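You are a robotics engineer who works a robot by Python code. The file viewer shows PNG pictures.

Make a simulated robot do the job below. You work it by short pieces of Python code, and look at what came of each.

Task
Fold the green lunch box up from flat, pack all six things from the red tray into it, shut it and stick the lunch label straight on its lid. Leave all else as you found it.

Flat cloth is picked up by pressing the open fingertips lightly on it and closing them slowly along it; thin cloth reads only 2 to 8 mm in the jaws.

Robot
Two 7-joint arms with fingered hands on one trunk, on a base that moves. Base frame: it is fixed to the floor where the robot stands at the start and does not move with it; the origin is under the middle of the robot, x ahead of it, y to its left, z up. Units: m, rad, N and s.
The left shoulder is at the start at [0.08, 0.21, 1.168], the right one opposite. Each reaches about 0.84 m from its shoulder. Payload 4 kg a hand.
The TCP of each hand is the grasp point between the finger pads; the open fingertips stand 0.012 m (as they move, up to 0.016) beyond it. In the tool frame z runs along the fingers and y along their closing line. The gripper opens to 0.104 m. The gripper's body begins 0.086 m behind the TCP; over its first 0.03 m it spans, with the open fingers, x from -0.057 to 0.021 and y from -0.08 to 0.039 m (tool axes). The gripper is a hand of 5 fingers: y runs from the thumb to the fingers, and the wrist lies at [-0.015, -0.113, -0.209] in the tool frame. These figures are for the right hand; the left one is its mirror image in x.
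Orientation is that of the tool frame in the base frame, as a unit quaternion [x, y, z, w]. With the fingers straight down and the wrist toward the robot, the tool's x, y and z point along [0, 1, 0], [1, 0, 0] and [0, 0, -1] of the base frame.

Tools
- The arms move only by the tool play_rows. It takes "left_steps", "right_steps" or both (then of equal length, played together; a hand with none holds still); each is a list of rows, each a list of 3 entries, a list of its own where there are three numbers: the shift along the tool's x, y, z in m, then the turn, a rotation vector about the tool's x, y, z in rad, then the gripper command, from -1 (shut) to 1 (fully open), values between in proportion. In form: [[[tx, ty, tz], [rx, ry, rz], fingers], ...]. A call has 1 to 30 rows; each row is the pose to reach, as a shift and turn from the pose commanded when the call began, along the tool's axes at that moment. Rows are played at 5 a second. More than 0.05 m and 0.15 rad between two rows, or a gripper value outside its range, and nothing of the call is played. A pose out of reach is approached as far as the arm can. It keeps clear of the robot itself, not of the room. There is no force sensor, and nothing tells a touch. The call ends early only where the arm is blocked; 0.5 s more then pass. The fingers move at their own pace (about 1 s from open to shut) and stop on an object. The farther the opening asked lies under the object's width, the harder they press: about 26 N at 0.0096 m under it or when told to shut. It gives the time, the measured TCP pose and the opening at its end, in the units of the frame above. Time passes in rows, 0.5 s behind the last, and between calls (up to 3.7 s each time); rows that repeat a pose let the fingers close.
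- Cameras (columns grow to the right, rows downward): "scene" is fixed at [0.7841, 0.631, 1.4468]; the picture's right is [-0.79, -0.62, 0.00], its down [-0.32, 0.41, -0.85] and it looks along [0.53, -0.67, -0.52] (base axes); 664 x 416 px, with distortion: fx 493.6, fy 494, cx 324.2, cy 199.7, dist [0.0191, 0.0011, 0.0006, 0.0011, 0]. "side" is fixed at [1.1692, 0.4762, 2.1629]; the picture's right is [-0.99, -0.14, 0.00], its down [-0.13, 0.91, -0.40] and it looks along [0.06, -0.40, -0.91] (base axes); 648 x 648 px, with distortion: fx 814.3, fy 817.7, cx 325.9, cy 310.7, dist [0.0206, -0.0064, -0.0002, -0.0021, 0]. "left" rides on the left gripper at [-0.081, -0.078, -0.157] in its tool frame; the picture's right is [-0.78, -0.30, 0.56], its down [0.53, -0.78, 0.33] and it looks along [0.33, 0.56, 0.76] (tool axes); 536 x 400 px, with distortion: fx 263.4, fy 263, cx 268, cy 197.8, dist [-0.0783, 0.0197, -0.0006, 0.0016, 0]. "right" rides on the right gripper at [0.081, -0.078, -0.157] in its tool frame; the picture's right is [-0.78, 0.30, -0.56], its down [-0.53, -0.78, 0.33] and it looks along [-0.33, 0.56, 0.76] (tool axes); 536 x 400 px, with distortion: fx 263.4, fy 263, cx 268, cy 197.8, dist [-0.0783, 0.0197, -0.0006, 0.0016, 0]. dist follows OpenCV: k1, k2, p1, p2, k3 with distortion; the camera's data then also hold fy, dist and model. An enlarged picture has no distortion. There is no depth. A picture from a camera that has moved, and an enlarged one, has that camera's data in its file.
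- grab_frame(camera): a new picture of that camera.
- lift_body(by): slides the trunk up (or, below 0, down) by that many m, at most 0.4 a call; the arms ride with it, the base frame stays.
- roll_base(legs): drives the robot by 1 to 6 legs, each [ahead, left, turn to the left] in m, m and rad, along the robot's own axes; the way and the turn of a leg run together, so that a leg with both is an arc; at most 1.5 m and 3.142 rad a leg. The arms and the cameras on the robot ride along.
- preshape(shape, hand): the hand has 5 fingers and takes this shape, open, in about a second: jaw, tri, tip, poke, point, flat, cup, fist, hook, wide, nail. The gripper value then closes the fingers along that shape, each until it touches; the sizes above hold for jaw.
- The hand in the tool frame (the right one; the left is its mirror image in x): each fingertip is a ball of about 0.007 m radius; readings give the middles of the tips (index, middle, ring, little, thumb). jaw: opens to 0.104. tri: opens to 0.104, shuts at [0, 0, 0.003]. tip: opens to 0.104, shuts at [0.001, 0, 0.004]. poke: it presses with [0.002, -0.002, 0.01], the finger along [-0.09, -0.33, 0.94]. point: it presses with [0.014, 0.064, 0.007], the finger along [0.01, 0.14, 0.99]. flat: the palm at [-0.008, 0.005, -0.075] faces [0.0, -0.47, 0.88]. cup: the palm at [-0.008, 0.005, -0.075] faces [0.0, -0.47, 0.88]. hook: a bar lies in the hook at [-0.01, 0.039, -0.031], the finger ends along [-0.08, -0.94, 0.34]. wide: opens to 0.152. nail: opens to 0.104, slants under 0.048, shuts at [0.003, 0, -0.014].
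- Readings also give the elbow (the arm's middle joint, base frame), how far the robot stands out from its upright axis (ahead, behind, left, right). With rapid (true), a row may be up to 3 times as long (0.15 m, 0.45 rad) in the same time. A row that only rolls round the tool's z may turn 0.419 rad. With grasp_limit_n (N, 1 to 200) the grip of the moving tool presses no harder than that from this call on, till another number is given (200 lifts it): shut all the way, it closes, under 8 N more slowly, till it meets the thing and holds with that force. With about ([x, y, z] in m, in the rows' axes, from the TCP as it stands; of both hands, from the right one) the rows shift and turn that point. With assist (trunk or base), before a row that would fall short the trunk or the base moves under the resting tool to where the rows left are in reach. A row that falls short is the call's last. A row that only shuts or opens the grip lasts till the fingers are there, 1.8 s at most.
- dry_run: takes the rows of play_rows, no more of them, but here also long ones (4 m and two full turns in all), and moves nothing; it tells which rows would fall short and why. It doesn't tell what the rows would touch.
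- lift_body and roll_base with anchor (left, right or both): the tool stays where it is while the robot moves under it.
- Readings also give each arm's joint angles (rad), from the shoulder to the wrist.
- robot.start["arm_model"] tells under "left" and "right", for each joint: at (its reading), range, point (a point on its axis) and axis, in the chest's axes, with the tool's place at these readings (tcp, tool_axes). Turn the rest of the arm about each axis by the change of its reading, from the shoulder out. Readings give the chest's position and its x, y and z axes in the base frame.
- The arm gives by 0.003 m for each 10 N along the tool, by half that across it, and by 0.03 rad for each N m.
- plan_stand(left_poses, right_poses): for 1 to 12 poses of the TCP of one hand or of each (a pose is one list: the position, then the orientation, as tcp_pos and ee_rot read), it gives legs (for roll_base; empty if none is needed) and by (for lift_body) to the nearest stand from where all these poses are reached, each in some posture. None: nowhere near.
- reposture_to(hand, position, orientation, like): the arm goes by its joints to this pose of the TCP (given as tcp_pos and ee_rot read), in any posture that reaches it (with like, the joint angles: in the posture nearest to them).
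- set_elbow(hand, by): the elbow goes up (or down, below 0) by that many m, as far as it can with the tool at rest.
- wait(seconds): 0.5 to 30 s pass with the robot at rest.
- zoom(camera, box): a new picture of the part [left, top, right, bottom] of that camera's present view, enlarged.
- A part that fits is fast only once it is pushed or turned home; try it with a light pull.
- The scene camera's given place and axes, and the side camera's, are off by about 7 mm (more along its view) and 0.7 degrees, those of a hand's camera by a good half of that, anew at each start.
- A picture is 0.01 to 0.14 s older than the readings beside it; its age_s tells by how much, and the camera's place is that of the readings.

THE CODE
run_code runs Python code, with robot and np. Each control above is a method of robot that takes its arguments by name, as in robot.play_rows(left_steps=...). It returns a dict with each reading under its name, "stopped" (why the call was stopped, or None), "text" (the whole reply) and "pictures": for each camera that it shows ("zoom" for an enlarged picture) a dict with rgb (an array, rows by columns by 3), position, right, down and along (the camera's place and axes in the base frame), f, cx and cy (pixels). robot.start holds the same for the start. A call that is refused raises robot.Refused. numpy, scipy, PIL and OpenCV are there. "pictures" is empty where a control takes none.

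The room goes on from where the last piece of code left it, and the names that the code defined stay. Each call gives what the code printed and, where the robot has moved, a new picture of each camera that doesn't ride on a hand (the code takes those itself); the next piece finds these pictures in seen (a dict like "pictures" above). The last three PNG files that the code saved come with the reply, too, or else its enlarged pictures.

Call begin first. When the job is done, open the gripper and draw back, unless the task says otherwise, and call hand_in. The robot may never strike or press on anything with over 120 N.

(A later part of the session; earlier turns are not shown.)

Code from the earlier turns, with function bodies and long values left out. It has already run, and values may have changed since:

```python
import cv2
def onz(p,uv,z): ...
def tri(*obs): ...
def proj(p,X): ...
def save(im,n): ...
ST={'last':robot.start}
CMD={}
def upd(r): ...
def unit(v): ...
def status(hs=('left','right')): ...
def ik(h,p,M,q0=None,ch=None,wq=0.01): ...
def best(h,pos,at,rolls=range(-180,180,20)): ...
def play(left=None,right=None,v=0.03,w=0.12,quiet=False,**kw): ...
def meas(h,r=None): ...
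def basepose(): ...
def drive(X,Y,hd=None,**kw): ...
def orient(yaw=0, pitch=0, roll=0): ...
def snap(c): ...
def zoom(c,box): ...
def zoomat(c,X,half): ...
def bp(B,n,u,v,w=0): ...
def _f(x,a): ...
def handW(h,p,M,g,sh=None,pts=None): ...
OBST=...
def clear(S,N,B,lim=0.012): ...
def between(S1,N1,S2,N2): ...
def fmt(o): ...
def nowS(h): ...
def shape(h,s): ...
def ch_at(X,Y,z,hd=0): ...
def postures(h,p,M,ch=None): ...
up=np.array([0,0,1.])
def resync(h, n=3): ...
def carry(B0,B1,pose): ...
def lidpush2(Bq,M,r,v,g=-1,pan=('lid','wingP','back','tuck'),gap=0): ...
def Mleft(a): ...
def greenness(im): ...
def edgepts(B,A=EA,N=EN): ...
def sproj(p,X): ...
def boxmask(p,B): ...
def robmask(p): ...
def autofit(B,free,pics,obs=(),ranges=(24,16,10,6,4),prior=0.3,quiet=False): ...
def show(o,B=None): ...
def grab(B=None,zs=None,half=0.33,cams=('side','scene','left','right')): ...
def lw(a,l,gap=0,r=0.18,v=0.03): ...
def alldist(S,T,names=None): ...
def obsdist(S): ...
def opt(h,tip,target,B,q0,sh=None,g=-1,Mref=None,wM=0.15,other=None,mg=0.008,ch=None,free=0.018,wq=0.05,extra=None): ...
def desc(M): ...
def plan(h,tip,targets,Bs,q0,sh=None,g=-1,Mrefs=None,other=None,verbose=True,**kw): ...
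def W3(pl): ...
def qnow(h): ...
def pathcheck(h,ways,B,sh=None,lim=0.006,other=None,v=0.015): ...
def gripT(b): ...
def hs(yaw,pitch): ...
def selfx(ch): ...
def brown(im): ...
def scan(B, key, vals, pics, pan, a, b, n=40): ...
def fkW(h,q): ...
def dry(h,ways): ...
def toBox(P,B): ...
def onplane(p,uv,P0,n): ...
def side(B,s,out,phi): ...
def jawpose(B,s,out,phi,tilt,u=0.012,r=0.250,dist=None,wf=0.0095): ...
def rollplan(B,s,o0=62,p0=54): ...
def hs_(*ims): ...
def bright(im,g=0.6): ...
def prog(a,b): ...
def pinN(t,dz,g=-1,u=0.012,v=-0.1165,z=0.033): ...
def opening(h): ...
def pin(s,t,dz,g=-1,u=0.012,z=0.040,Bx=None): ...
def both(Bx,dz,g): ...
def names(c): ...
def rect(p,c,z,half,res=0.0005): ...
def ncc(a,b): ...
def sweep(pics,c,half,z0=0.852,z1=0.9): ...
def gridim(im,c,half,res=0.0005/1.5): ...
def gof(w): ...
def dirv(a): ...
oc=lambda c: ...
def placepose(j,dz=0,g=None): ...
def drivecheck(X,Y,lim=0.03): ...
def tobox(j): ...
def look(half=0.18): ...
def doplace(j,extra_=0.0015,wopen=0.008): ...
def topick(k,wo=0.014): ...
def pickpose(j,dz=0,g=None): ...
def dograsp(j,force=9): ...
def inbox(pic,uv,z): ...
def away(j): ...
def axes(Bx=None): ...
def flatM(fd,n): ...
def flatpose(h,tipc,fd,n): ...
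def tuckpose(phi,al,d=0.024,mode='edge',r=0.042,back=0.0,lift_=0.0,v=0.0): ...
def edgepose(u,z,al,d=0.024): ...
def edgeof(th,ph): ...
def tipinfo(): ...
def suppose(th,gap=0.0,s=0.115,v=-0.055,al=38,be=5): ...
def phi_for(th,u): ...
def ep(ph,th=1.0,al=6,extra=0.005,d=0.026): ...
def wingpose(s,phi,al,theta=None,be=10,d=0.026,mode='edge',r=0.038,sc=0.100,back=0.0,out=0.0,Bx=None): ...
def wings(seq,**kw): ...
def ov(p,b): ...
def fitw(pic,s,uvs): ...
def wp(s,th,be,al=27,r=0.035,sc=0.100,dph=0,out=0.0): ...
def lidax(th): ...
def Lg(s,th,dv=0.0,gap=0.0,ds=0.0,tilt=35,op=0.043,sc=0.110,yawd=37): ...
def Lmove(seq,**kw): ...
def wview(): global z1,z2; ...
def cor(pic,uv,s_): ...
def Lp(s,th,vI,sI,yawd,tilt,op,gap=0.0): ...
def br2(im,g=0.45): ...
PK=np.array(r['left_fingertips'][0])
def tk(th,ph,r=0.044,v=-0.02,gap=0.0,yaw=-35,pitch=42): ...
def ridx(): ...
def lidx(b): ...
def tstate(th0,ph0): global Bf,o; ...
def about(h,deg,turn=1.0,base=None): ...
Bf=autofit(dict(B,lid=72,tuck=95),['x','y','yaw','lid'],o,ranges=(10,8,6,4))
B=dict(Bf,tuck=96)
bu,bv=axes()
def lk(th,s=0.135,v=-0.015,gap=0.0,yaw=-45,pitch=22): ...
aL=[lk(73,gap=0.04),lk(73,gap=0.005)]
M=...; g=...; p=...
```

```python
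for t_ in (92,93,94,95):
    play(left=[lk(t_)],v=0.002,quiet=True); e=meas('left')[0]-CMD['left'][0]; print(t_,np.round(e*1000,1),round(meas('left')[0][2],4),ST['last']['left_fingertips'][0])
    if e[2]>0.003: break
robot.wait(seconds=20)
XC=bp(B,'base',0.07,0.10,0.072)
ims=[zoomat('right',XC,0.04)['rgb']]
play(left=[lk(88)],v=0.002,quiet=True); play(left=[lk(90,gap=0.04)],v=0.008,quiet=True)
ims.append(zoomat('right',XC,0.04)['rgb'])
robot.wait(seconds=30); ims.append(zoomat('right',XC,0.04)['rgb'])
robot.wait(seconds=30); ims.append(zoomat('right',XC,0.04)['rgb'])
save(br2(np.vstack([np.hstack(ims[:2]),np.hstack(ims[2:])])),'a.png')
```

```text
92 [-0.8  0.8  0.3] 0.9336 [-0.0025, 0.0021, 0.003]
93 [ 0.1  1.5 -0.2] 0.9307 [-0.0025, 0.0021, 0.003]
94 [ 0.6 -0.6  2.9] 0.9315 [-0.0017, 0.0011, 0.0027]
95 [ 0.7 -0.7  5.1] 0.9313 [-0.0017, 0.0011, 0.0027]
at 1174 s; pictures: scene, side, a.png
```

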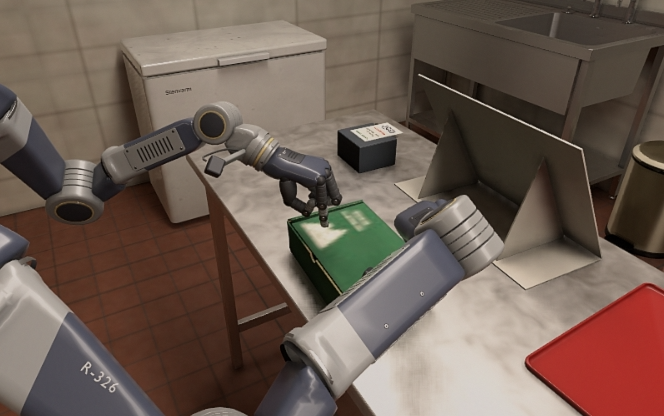

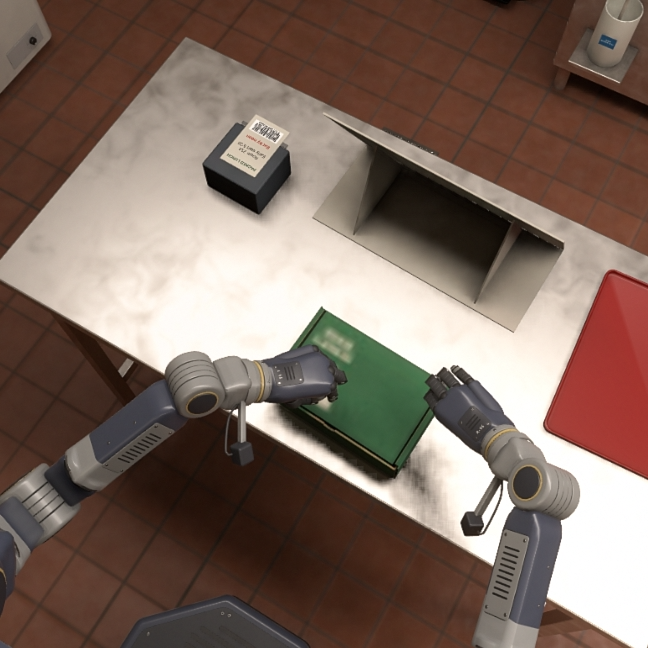

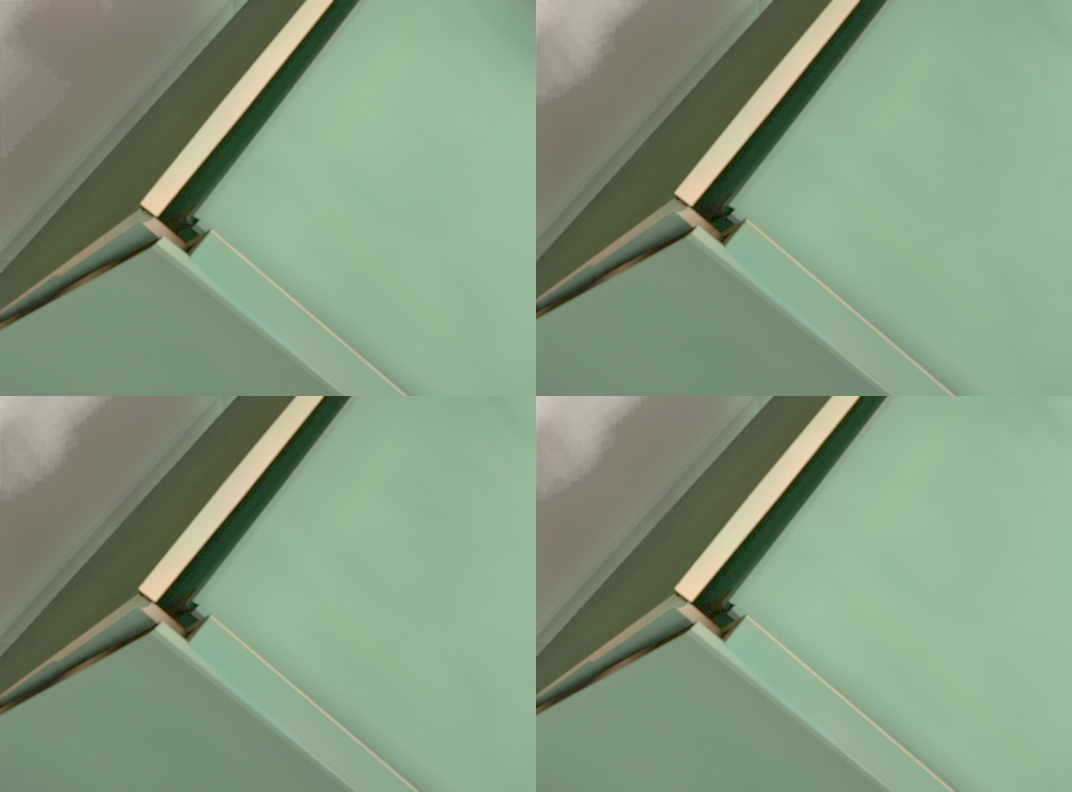

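```python
B=dict(B,lid=92,tuck=88)
pL,ML_,_=CMD['left']; pR,MR_,_=CMD['right']
play(left=[(pL+up*0.05-bv*0.10,ML_,1),(np.array([0.08,0.82,1.06]),orient(-30,20,0),1)],right=[(pR+up*0.06+bv*0.03,MR_,gof(0.06)),(np.array([0.02,0.36,1.06]),orient(40,15,0),gof(0.06))],v=0.025)
shape('left','jaw'); resync(['left','right'])
XL=np.array([0.41,0.95,0.92])
zs=zoomat('side',XL,0.11); zc=zoomat('scene',XL,0.11)
save(zs['rgb'],'a.png'); save(zc['rgb'],'b.png')
save(zoomat('side',bp(B,'base',0,0,0.07),0.17)['rgb'],'c.png')
```

```text
left p [0.0788 0.8224 1.0606] err mm [-1.2  2.4  0.6] deg 0.2 open 0.0 q [ 0.89  0.73 -0.64  1.66  1.01 -1.33 -0.46]
right p [0.0224 0.3605 1.0582] err mm [ 2.4  0.5 -1.8] deg 0.3 open 0.06 q [ 1.08  0.85 -1.01  1.84  1.17 -1.3  -0.31]
at 1179 s; pictures: scene, side, a.png, b.png, c.png
```

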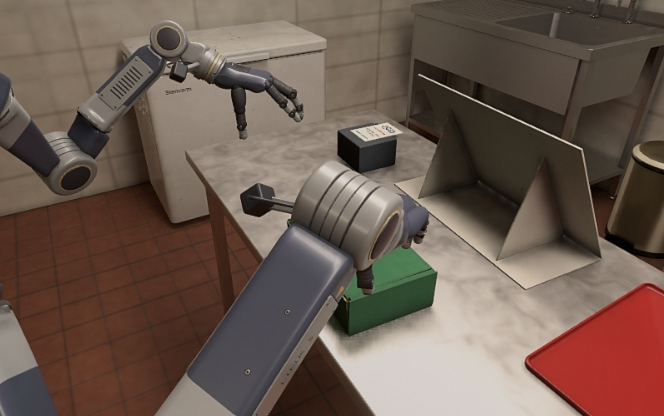

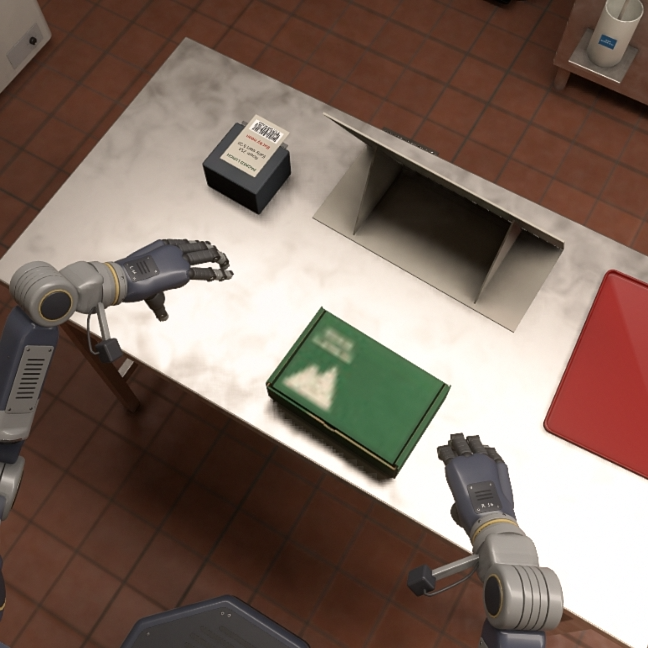

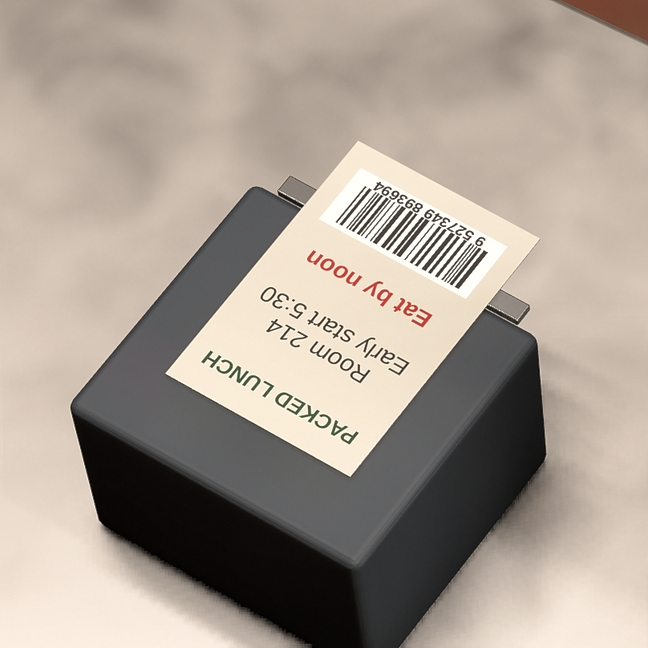

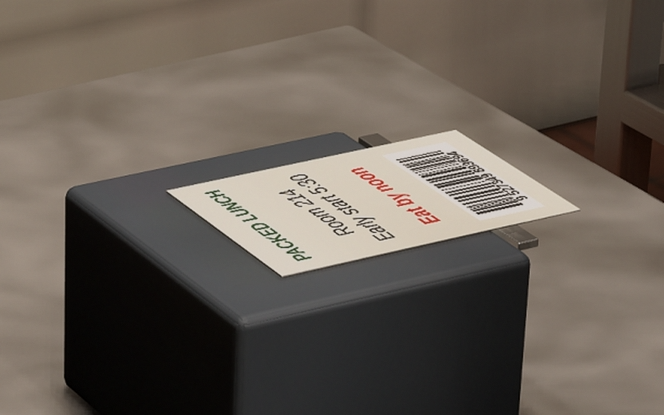

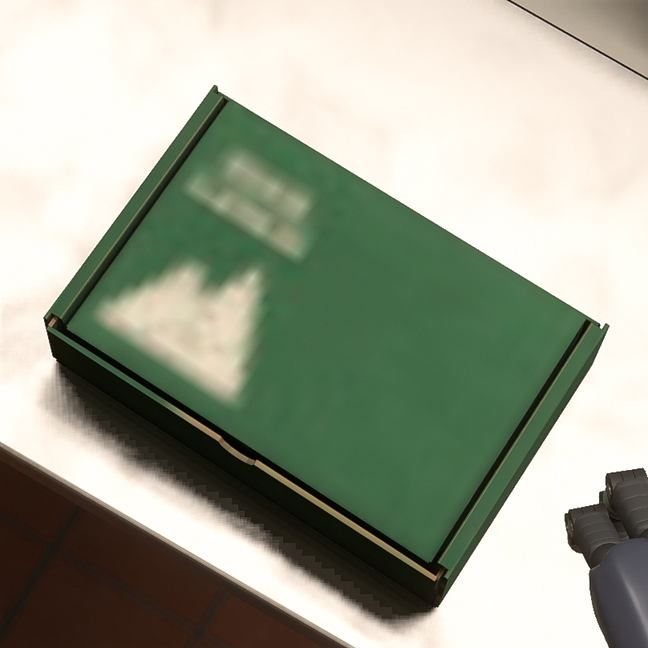

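```python
LC=[]
for a,b in (((165,374),(167,190)),((352,476),(281,276)),((540,238),(580,210)),((358,141),(456,130))):
    t=tri((zs,a),(zc,b)); LC.append(t[0]); print(np.round(t[0],4),t[1])
LC=np.array(LC); print('size',np.linalg.norm(LC[1]-LC[0]),np.linalg.norm(LC[2]-LC[1]))
for nm,a,b in (('bar R far',(530,308),(539,238)),('bar L far',(290,176),(377,135)),('block nearL',(72,405),(67,192)),('block nearR',(359,567),(243,321)),('block farR',(538,340),(528,258))):
    t=tri((zs,a),(zc,b)); print(nm,np.round(t[0],4),t[1])
sd=snap('side'); sc=snap('scene')
def flo(p,c,half,res): 
    n=int(2*half/res); a=(np.arange(n)+0.5)*res-half
    Xg,Yg=np.meshgrid(c[0]-a,c[1]-a,indexing='ij'); Pw=np.c_[Xg.ravel(),Yg.ravel(),np.zeros(n*n)]
    uv=proj(p,Pw).reshape(n,n,2).astype(np.float32); dep=((Pw-p['position'])@p['along']).reshape(n,n); rr=np.linalg.norm(Pw-p['position'],axis=1).reshape(n,n); uv[dep<0.45*rr]=-10
    im=cv2.remap(np.ascontiguousarray(bright(p['rgb'])),uv[...,0],uv[...,1],cv2.INTER_LINEAR)
    for ax in (0,1):
        for t in np.arange(np.ceil((c[ax]-half)*2)/2,c[ax]+half,0.5):
            k=int((c[ax]+half-t)/res)
            if ax==0: cv2.line(im,(0,k),(n,k),(0,255,255),1); cv2.putText(im,'X%.1f'%t,(2,k-2),0,0.4,(0,255,255),1)
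            else: cv2.line(im,(k,0),(k,n),(0,255,255),1); cv2.putText(im,'Y%.1f'%t,(k+2,12),0,0.4,(0,255,255),1)
    tb=np.array([[0.617,0],[0.617,1.243],[0,1.243],[0,0]]); cv2.polylines(im,[np.c_[(c[1]+half-tb[:,1])/res,(c[0]+half-tb[:,0])/res].astype(np.int32)],True,(255,0,255),1)
    return im
save(np.hstack([flo(sd,(0.6,1.4),1.5,0.005),flo(sc,(0.6,1.4),1.5,0.005)]),'a.png')
```

```text
[0.3654 0.984  0.9247] [0.0004, 0.0004]
[0.3625 0.9083 0.9246] [0.0003, 0.0003]
[0.4761 0.9047 0.924 ] [0.0001, 0.0001]
[0.4788 0.9798 0.9244] [0.0001, 0.0001]
size 0.07581474651400312 0.11363667960482482
bar R far [0.4501 0.8922 0.9245] [0.0003, 0.0003]
bar L far [0.4555 0.993  0.9227] [0.0, 0.0]
block nearL [0.3404 1.006  0.9212] [0.0001, 0.0001]
block nearR [0.3348 0.8874 0.9238] [0.0002, 0.0002]
block farR [0.4407 0.8839 0.923 ] [0.0003, 0.0003]
at 1179 s; pictures: a.png
```

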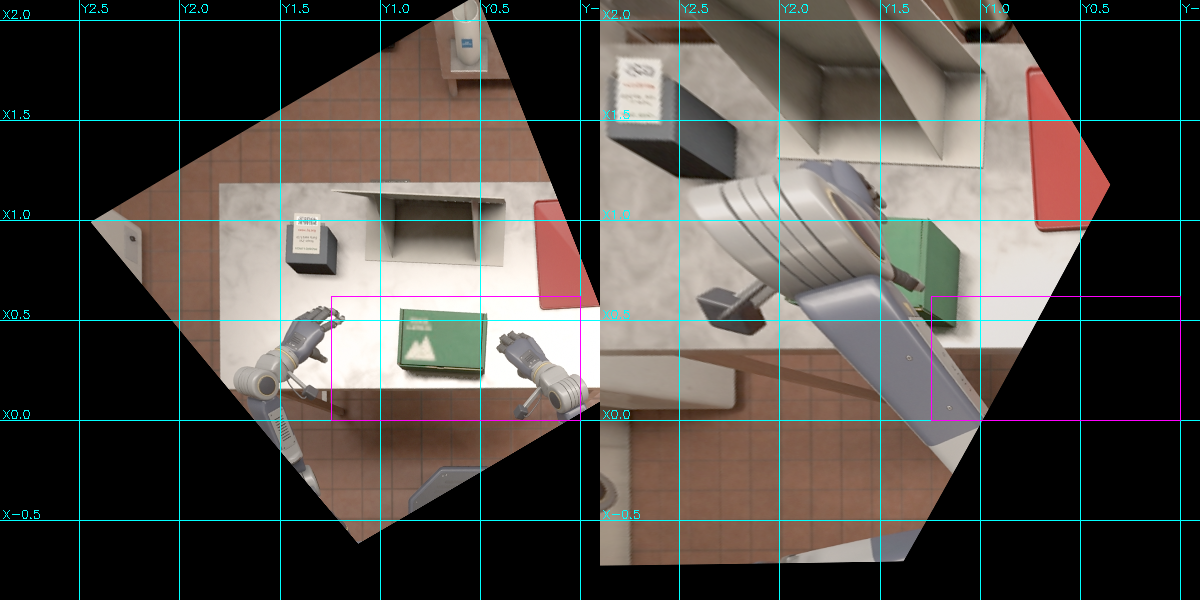

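```python
for nm,uv,z_ in (('sink FL top',(411,10),0.9),('sink F top',(560,42),0.9),('sink F top2',(660,52),0.9),('freezer FL bottom',(170,222),0),('freezer FL top',(140,68),0.85),('freezer FR top',(327,40),0.85),('bin top',(660,150),0.65)):
    print(nm,np.round(onz(sc,uv,z_),2))
views=[(np.array([-0.02,0.95,1.12]),orient(15,45,0),0),(np.array([-0.10,0.98,1.12]),orient(55,45,0),0)]
ims=[]
for w in views:
    q,e,a,pts=ik('left',w[0],w[1],qnow('left')); print(np.round(q,1),round(e,3))
pl0=snap('left'); save(bright(pl0['rgb']),'a.png')
print(np.round(pl0['along'],2))
```

```text
sink FL top [1.56 2.3  0.9 ]
sink F top [1.66 1.4  0.9 ]
sink F top2 [1.86 1.09 0.9 ]
freezer FL bottom [0.05 2.25 0.  ]
freezer FL top [0.04 2.1  0.85]
freezer FR top [0.93 2.13 0.85]
bin top [1.57 0.82 0.65]
[ 1.1  0.1 -0.4  2.2  0.5 -1.  -0.3] 0.0
[ 0.9 -0.  -0.7  2.4 -0.9 -1.1  0.5] 0.0
[ 0.84 -0.1  -0.53]
at 1179 s; pictures: a.png
```

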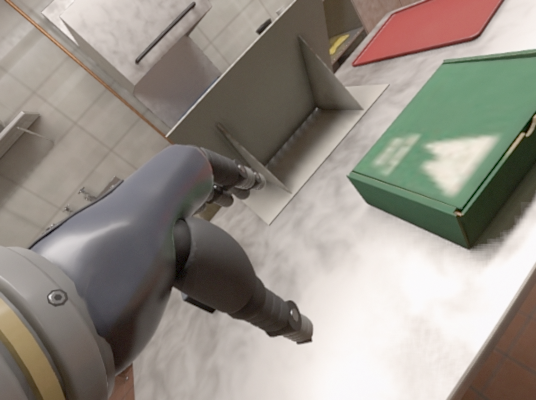

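```python
def rel(x_,y_,z_,yaw,pitch,roll=0,g=0):
    b=basepose(); t=np.radians(b[2]); return (np.array([b[0]+x_*np.cos(t)-y_*np.sin(t),b[1]+x_*np.sin(t)+y_*np.cos(t),z_]),orient(yaw+b[2],pitch,roll),g)
wl_=[rel(0.50,0.20,1.08,-20,35)]; wr_=[rel(0.42,-0.10,1.10,85,35,g=-1)]
if pathcheck('left',wl_,B,'jaw',lim=0.03) and pathcheck('right',wr_,B,'jaw',lim=0.03):
    play(left=wl_,right=wr_,v=0.03)
    pr=snap('right'); save(bright(pr['rgb']),'a.png'); print(np.round(pr['along'],2))
    save(flo(pr,(0.0,1.8),1.3,0.005),'b.png')
    wr_=[rel(0.48,-0.20,1.08,25,30,g=-0.5)]; play(right=wr_,v=0.03)
    print([l for l in ST['last']['text'].split('\n') if 'stands' in l])
```

```text
path left clear  q_end [ 0.9  0.2 -0.7  2.2  0.7 -1.2 -0.4]
path right clear  q_end [ 1.   0.7 -0.9  1.7  1.8 -1.5 -0.9]
left p [0.0103 0.7528 1.0793] err mm [ 0.3 -3.1 -0.7] deg 0.3 open 0.0567 q [ 0.95  0.21 -0.7   2.17  0.69 -1.15 -0.37]
right p [-0.0694  0.4564  1.1   ] err mm [0.3 0.5 0. ] deg 0.2 open 0.001 q [ 0.99  0.75 -0.93  1.76  1.85 -1.49 -0.94]
[ 0.42  0.86 -0.3 ]
right p [-0.0082  0.3578  1.0817] err mm [1.3 2.  1.7] deg 0.2 open 0.0244 q [ 1.29  0.45 -1.03  2.17  0.88 -1.21 -0.27]
['stands out: [0.548, 0.27, 0.331, 0.397]']
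at 1184 s; pictures: scene, side, a.png, b.png
```

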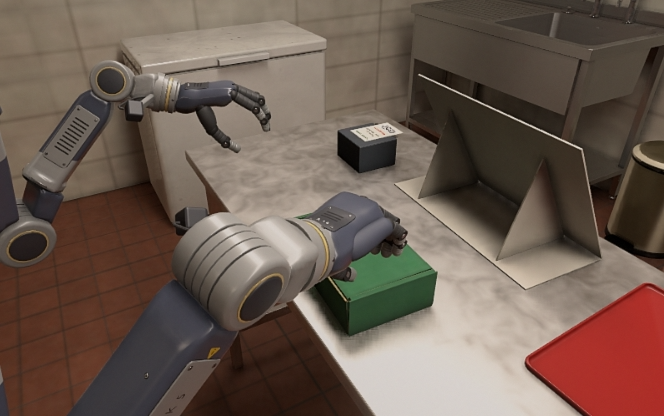

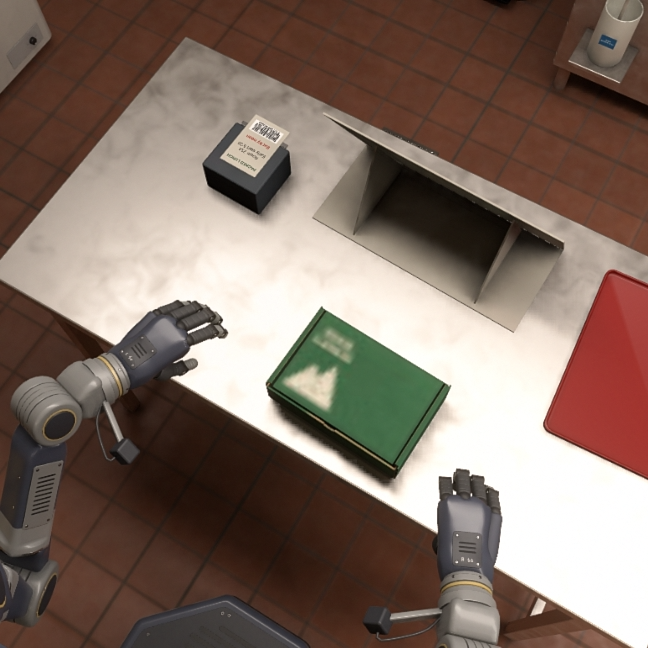

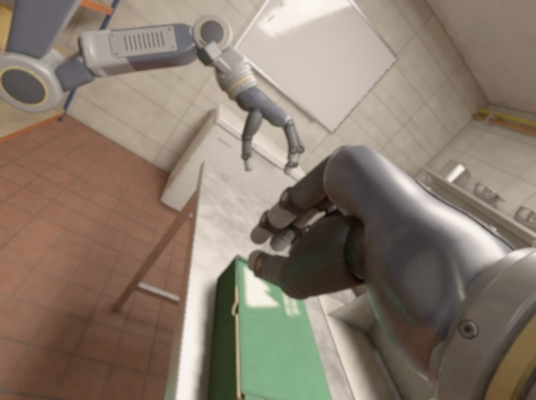

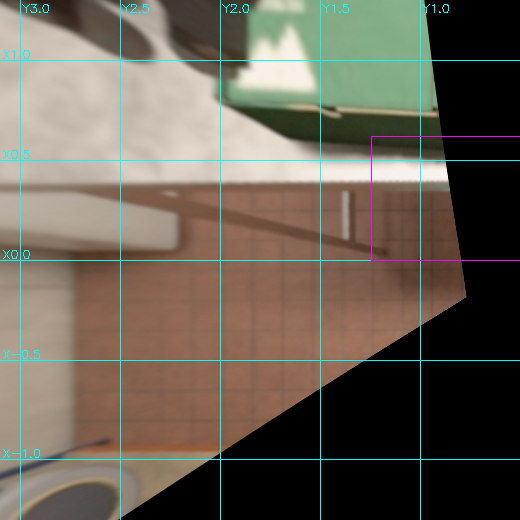

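```python
OBST['freezer']=((0.02,1.0),(2.08,2.8),(0,0.9)); OBST['shelf']=((-1.5,-0.87),(1.1,2.7),(0,2)); OBST['sink']=((1.52,2.3),(0.9,2.5),(0,0.95))
OBST['disp']=((0.333,0.456),(0.883,1.008),(0.85,0.924))
drive(-0.42,1.30,0); drive(-0.32,1.64,None); drive(-0.32,1.64,-90)
b=basepose()
if abs(b[2]+90)<3 and abs(b[1]-1.64)<0.05:
    drive(0.85,1.62,-90)
    resync(['left','right']); status()
    save(np.hstack([bright(snap('left')['rgb']),bright(snap('right')['rgb'])]),'a.png')
```

```text
None [] [-0.425   1.325   0.5149]
None [] [-0.3192  1.6352  0.5149]
None [] [ -0.3196   1.6367 -89.622 ]
None [] [  0.8449   1.6174 -90.0804]
left p [1.0354 1.1213 1.0786] err mm [-0. -0.  0.] deg 0.0 open 0.0515 q [ 0.95  0.22 -0.7   2.17  0.69 -1.16 -0.37]
right p [0.6401 1.1412 1.0809] err mm [0. 0. 0.] deg 0.0 open 0.0244 q [ 1.29  0.45 -1.02  2.17  0.89 -1.21 -0.26]
at 1203 s; pictures: scene, side, a.png
```

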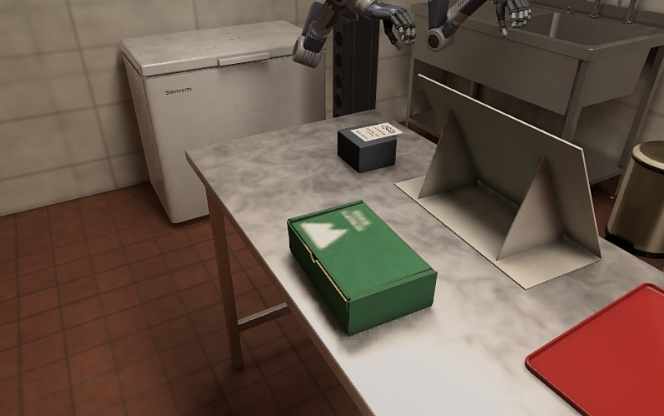

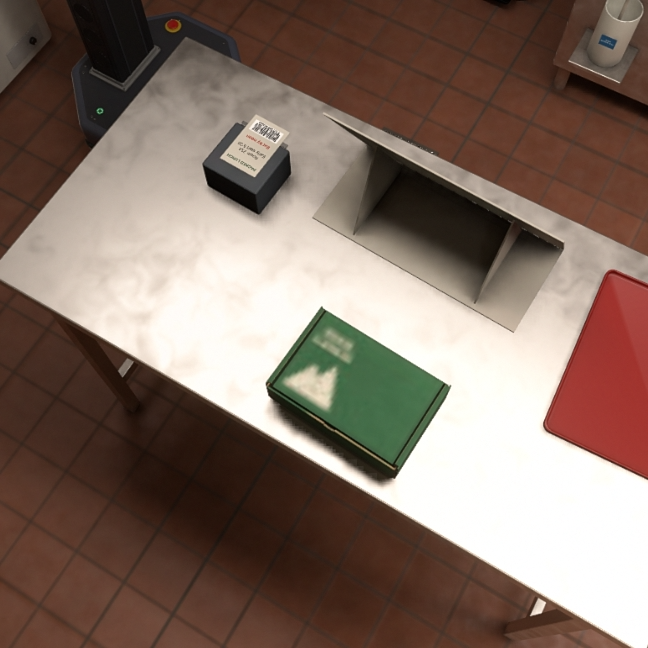

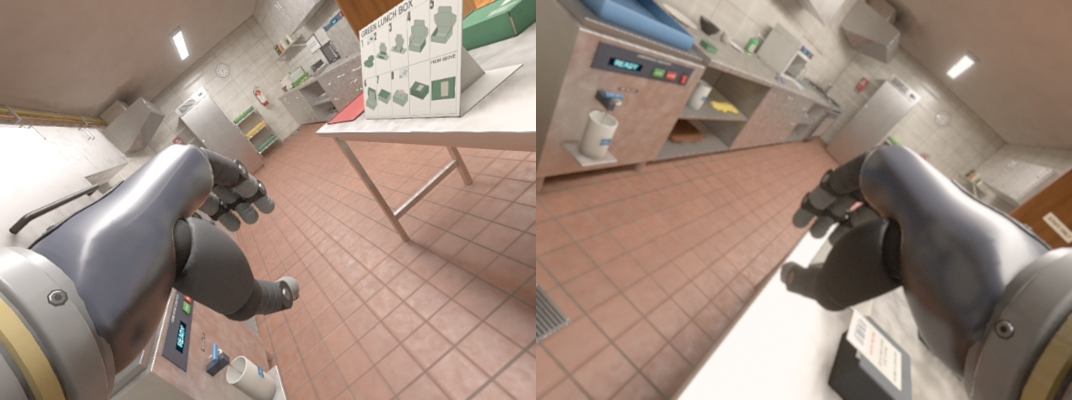

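```python
z=zoom('left',[395,45,475,125]); save(cv2.resize(z['rgb'],None,fx=1.5,fy=1.5),'a.png')
pl_=snap('left')
# straighten the sheet's last panel
z=zoom('left',[418,55,468,110]); save(cv2.resize(z['rgb'],None,fx=1.5,fy=1.5),'b.png')
```

```text
at 1203 s; pictures: a.png, b.png
```

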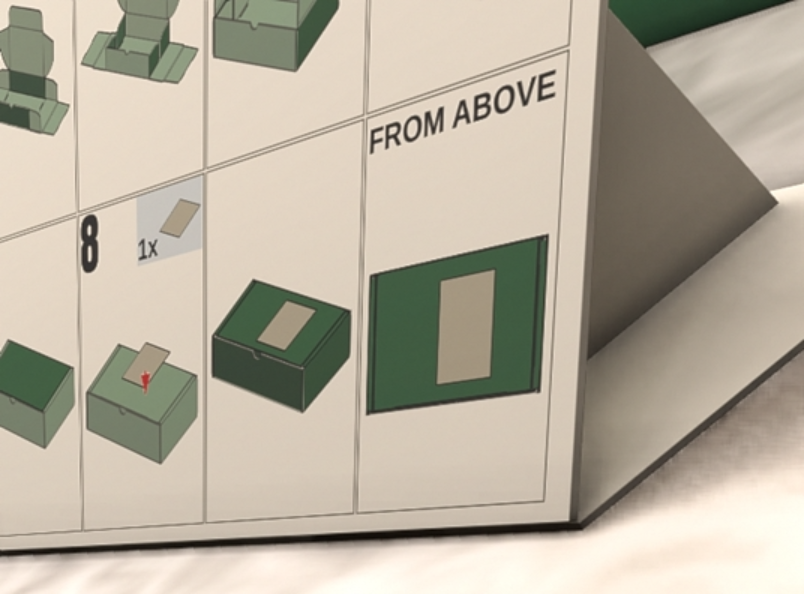

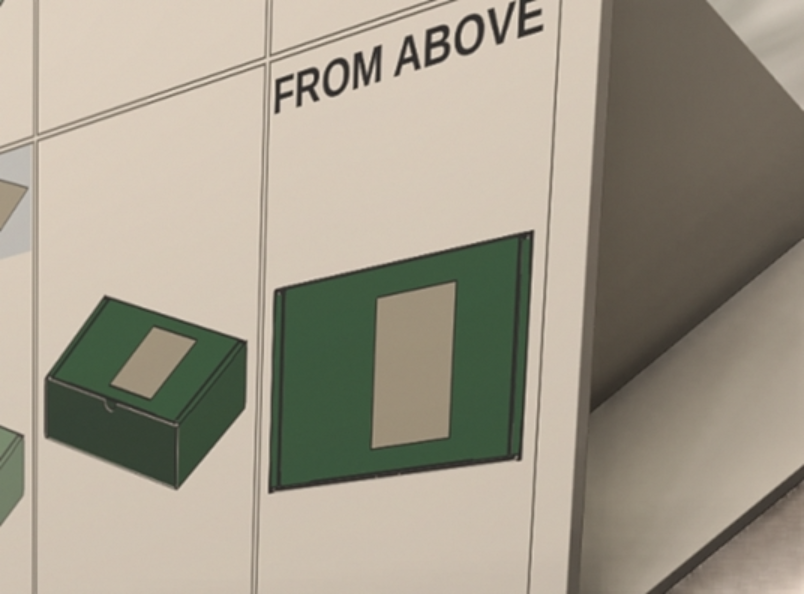

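```python
src=np.float32([(275,290),(533,231),(520,459),(269,492)]); dst=np.float32([(-0.127,-0.083),(0.127,-0.083),(0.127,0.083),(-0.127,0.083)])
Hm=cv2.getPerspectiveTransform(src,dst); lab=cv2.perspectiveTransform(np.float32([[(377,298),(457,281),(449,437),(371,450)]]),Hm)[0]; print(np.round(lab,4),lab.mean(0))
LE=(LC[2]+LC[3])/2; LD=unit(((LC[0]+LC[1])/2-LE)*[1,1,0]); LYAW=np.degrees(np.arctan2(LD[1],LD[0])); print(LE,LD,LYAW)
def lpinch(depth,pitch,op,dz=0.0,back=0.0):
    M=orient(LYAW,pitch,0); c=LE+LD*(depth-back)+up*dz
    return (c-M@np.array([0,0,0.0035]),M,gof(op))
for stand in ((0.92,1.42,-135),(0.98,1.32,-145),(0.9,1.48,-125)):
    ch=ch_at(stand[0],stand[1],1.262,stand[2]); print(stand)
    for pt in (55,65,72):
        w=lpinch(0.012,pt,0.022); q,e,a,pts=ik('left',w[0],w[1],qnow('left'),ch); S,N=handW('left',*w,'tri',pts)
        print('  ',pt,np.round(q,1),round(e,4),fmt(clear(S,N,B,0.03)))
```

```text
[[-0.0181 -0.0588]
 [ 0.0597 -0.0587]
 [ 0.0594  0.0588]
 [-0.0179  0.0601]] [0.0208 0.0004]
[0.4775 0.9423 0.9242] [-0.9994  0.0342  0.    ] 178.04064887226224
(0.92, 1.42, -135)
   55 [ 0.   0.5 -0.1  0.9  1.9 -0.8 -1.9] 0.0 disp:index2+8
   65 [-0.1  0.5  0.1  0.7  2.1 -1.  -2.2] 0.0 disp:middle2+10
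   72 [-0.1  0.6  0.3  0.5  2.1 -1.2 -2.3] 0.0 table:flange+21 disp:thumb2+9
(0.98, 1.32, -145)
   55 [ 0.   0.3 -0.2  1.1  2.  -0.5 -1.9] 0.0 disp:index2+8
   65 [-0.1  0.4  0.   0.9  2.3 -0.7 -2.3] 0.0 disp:middle2+10
   72 [-0.2  0.4  0.2  0.8  2.4 -0.9 -2.5] 0.0 table:flange+21 disp:thumb2+9
(0.9, 1.48, -125)
   55 [-0.1  0.8  0.1  0.3  1.8 -1.  -2.1] 0.0 disp:index2+8
   65 [-0.1  0.9  0.4  0.1  1.8 -1.2 -2.4] 0.0041 disp:middle2+10
   72 [-0.1  0.9  0.4  0.1  1.8 -1.2 -2.4] 0.0127 table:flange+21 disp:thumb2+9
at 1203 s; pictures: none, as the robot has not moved
```

```python
play(left=[rel(0.46,0.14,1.08,-25,35,g=0)],v=0.03,quiet=True)
drive(0.85,1.62,-150); resync(['left','right'])
ok=drivecheck(1.0,1.28,0.05)
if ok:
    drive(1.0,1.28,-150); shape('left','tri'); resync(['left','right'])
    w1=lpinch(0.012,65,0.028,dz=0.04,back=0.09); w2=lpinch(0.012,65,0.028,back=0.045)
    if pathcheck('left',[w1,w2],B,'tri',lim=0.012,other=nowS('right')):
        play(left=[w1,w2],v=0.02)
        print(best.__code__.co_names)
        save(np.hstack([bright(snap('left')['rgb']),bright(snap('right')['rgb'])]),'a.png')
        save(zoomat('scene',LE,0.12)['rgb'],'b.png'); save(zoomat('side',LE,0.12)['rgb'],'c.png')
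```

```text
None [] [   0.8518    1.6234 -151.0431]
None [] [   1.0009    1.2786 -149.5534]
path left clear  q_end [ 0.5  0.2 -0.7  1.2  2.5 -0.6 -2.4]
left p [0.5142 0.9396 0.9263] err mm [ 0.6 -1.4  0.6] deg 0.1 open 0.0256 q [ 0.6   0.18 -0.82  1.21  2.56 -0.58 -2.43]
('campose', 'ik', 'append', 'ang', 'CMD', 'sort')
at 1219 s; pictures: scene, side, a.png, b.png, c.png
```

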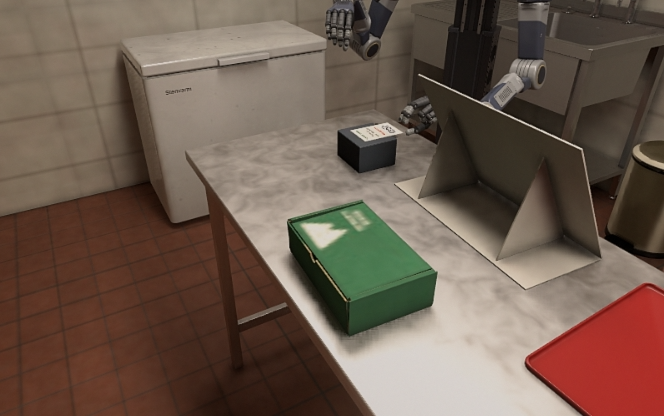

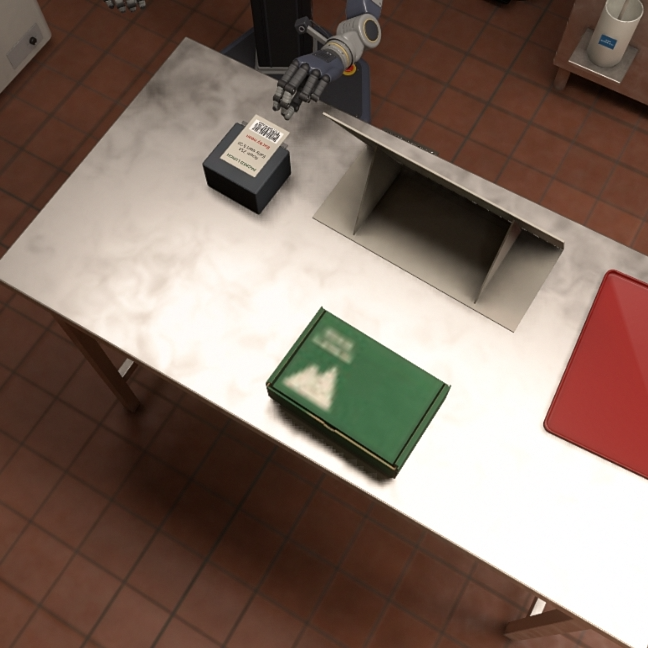

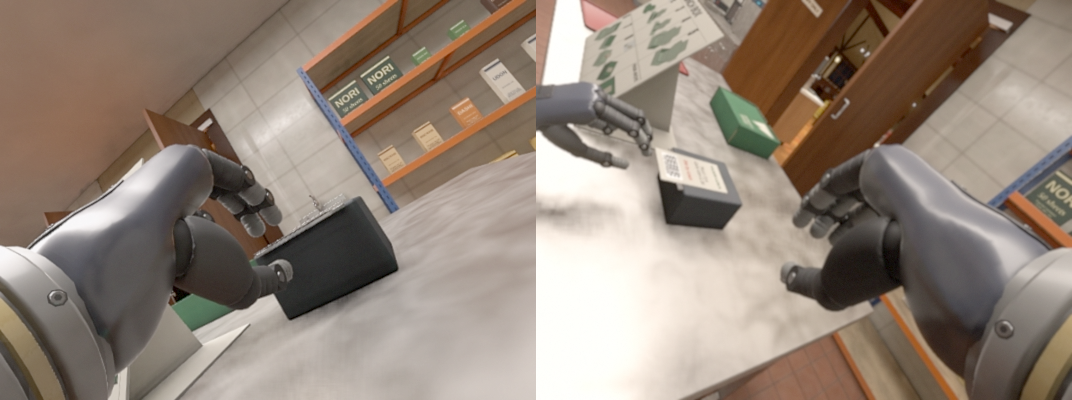

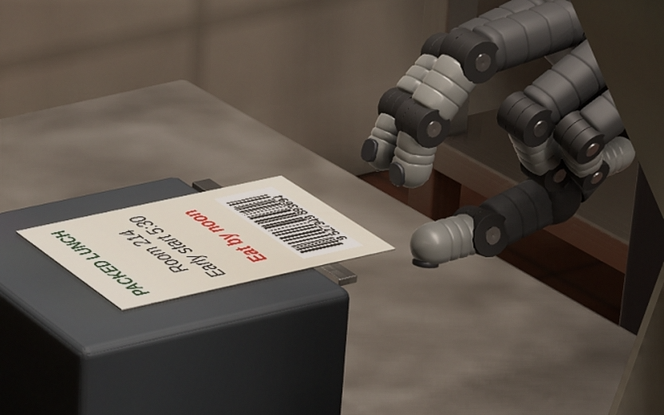

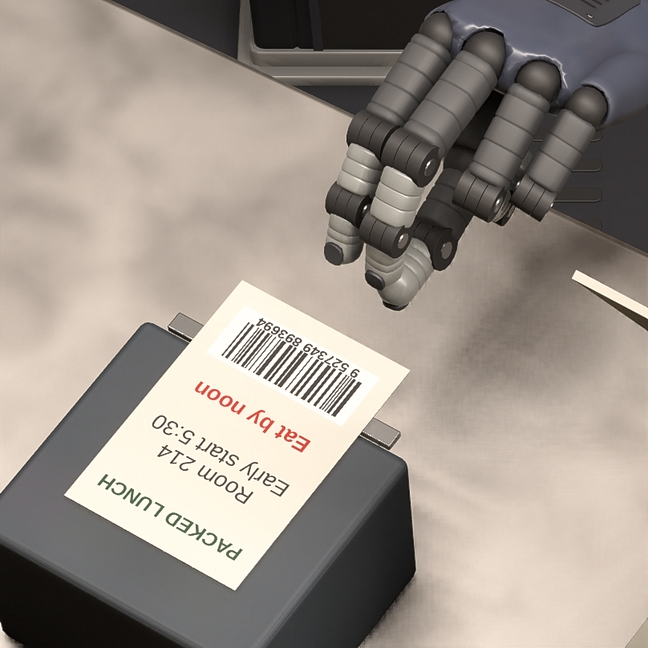

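```python
zl=zoomat('left',LE,0.06); im=br2(zl['rgb'],0.6).copy()
for c in LC: cv2.circle(im,tuple(int(v_) for v_ in proj(zl,c)[0]),4,(255,0,0),1)
e=meas('left')[0]-CMD['left'][0]
def lp2(*a,**k):
    w=lpinch(*a,**k); return (w[0]-e*[1,1,1],w[1],w[2])
play(left=[lp2(0.0125,65,0.028,dz=0.001)],v=0.006)
print(ST['last']['left_fingertips'])
save(np.hstack([im,br2(zoomat('left',LE,0.05)['rgb'],0.6)]),'a.png'); save(zoomat('scene',LE,0.07)['rgb'],'b.png'); save(zoomat('right',LE,0.07)['rgb'],'c.png')
```

```text
left p [0.4678 0.9428 0.9246] err mm [ 0.3 -1.2 -1.5] deg 0.2 open 0.0257 q [ 0.22  0.3  -0.52  1.04  2.68 -0.56 -2.53]
[[-0.0088, 0.021, 0.0038], [0.0091, 0.02, 0.0044], [0.0256, -0.0074, -0.054], [0.0353, -0.0086, -0.0623], [-0.0004, -0.0219, 0.0027]]
at 1221 s; pictures: scene, side, a.png, b.png, c.png
```

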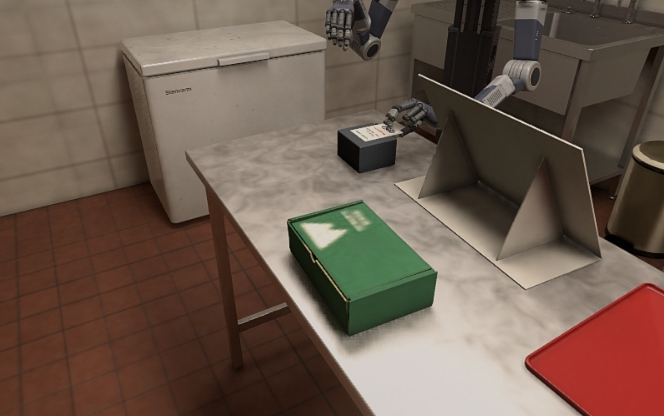

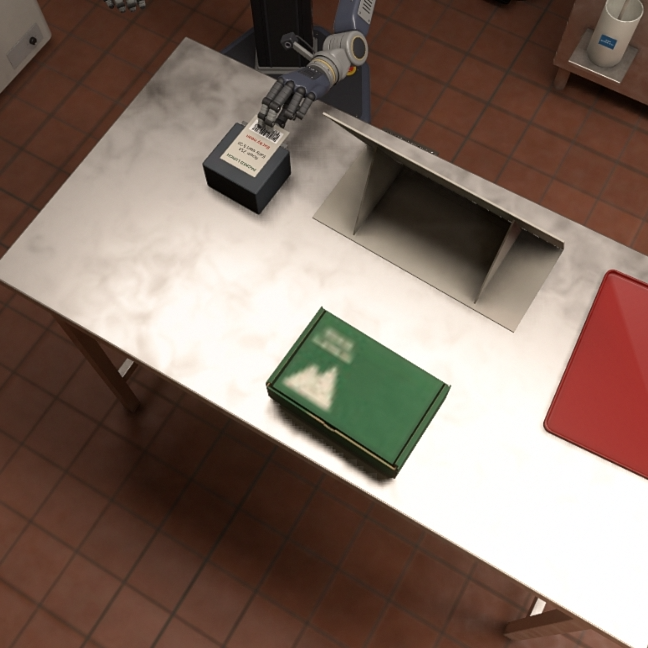

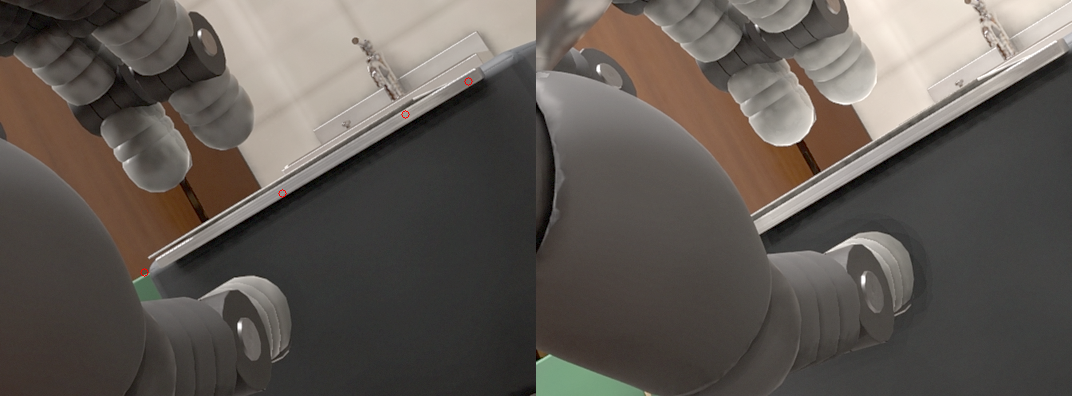

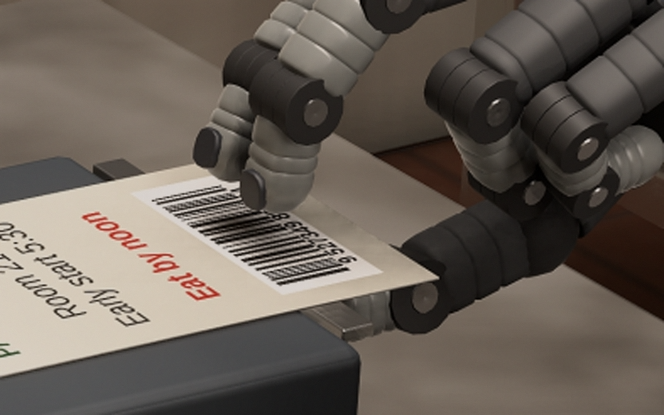

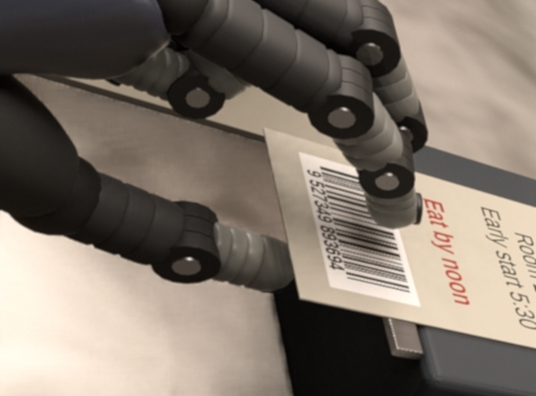

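```python
play(left=[lp2(0.0135,65,0.026,dz=0.005)],v=0.003)
p,M,g=CMD['left']
play(left=[(p,M,gof(0.016)),(p,M,gof(0.008)),(p,M,gof(0.002)),(p,M,-1),(p,M,-1)],grasp_limit_n=15)
r=upd(robot.wait(seconds=1.0)); status(['left']); print(r['left_fingertips'])
def lview(c=None,half=0.09):
    c=LE+LD*0.04 if c is None else c
    save(zoomat('scene',c,half*1.2)['rgb'],'a.png'); save(zoomat('right',c,half*1.2)['rgb'],'b.png'); save(zoomat('side',c,half*1.2)['rgb'],'c.png')
lview()
```

```text
left p [0.4672 0.9426 0.9306] err mm [ 0.7 -1.4  0.5] deg 0.1 open 0.0259 q [ 0.18  0.3  -0.44  1.06  2.62 -0.56 -2.49]
left p [0.4674 0.9425 0.9304] err mm [ 0.9 -1.5  0.3] deg 0.2 open 0.0025 q [ 0.17  0.3  -0.44  1.05  2.62 -0.57 -2.5 ]
left p [0.4674 0.9425 0.9304] err mm [ 0.9 -1.5  0.3] deg 0.2 open 0.0025 q [ 0.17  0.3  -0.44  1.05  2.62 -0.57 -2.5 ]
[[-0.0091, 0.0045, 0.0032], [0.0096, 0.005, 0.0024], [0.0254, -0.0043, -0.0661], [0.037, -0.0056, -0.0703], [0.0001, -0.0081, 0.0019]]
at 1225 s; pictures: scene, side, a.png, b.png, c.png
```

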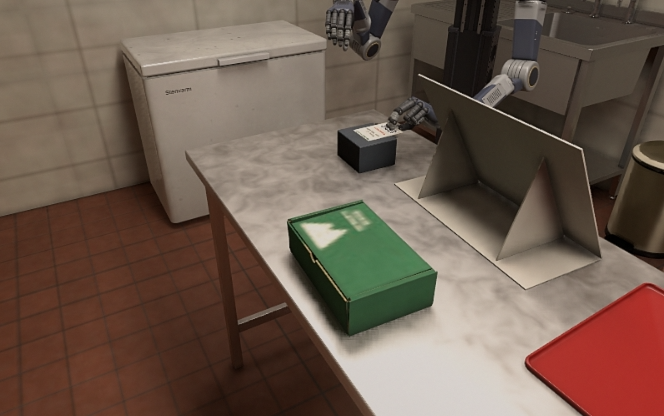

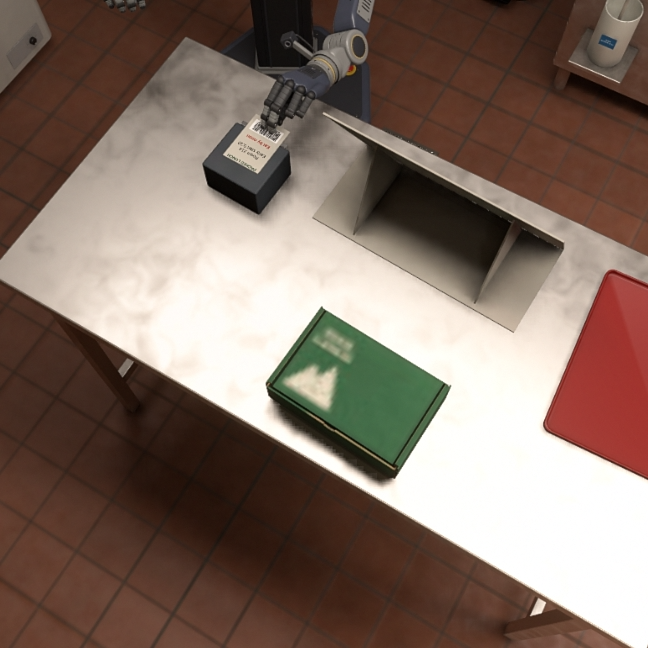

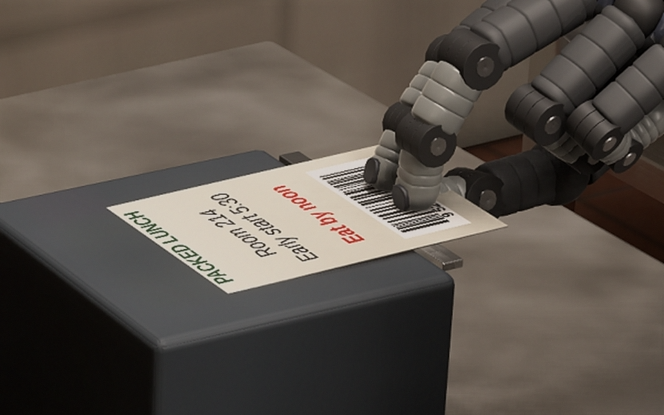

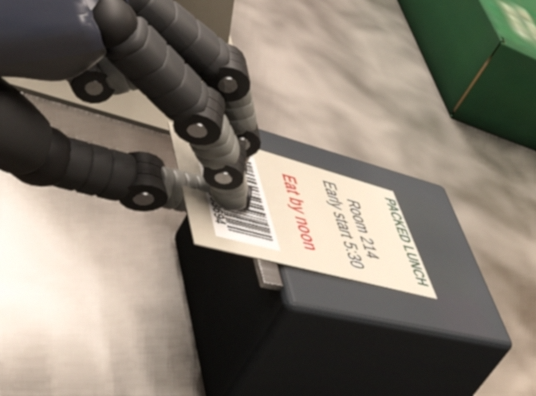

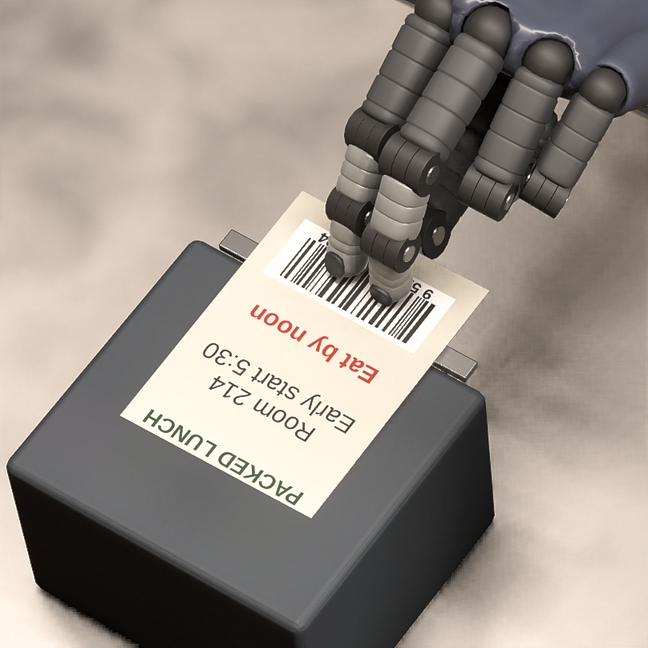

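```python
p,M,g=CMD['left']
play(left=[(p+up*0.015,M,-1)],v=0.002)
print(ST['last']['left_fingertips']); lview()
```

```text
left p [0.4669 0.943  0.9443] err mm [ 0.4 -1.  -0.8] deg 0.1 open 0.0024 q [ 0.1   0.28 -0.32  1.12  2.48 -0.54 -2.39]
[[-0.0091, 0.0045, 0.0032], [0.0096, 0.0042, 0.0028], [0.0254, -0.0043, -0.0661], [0.037, -0.0056, -0.0703], [-0.0005, -0.0071, 0.0011]]
at 1227 s; pictures: scene, side, a.png, b.png, c.png
```

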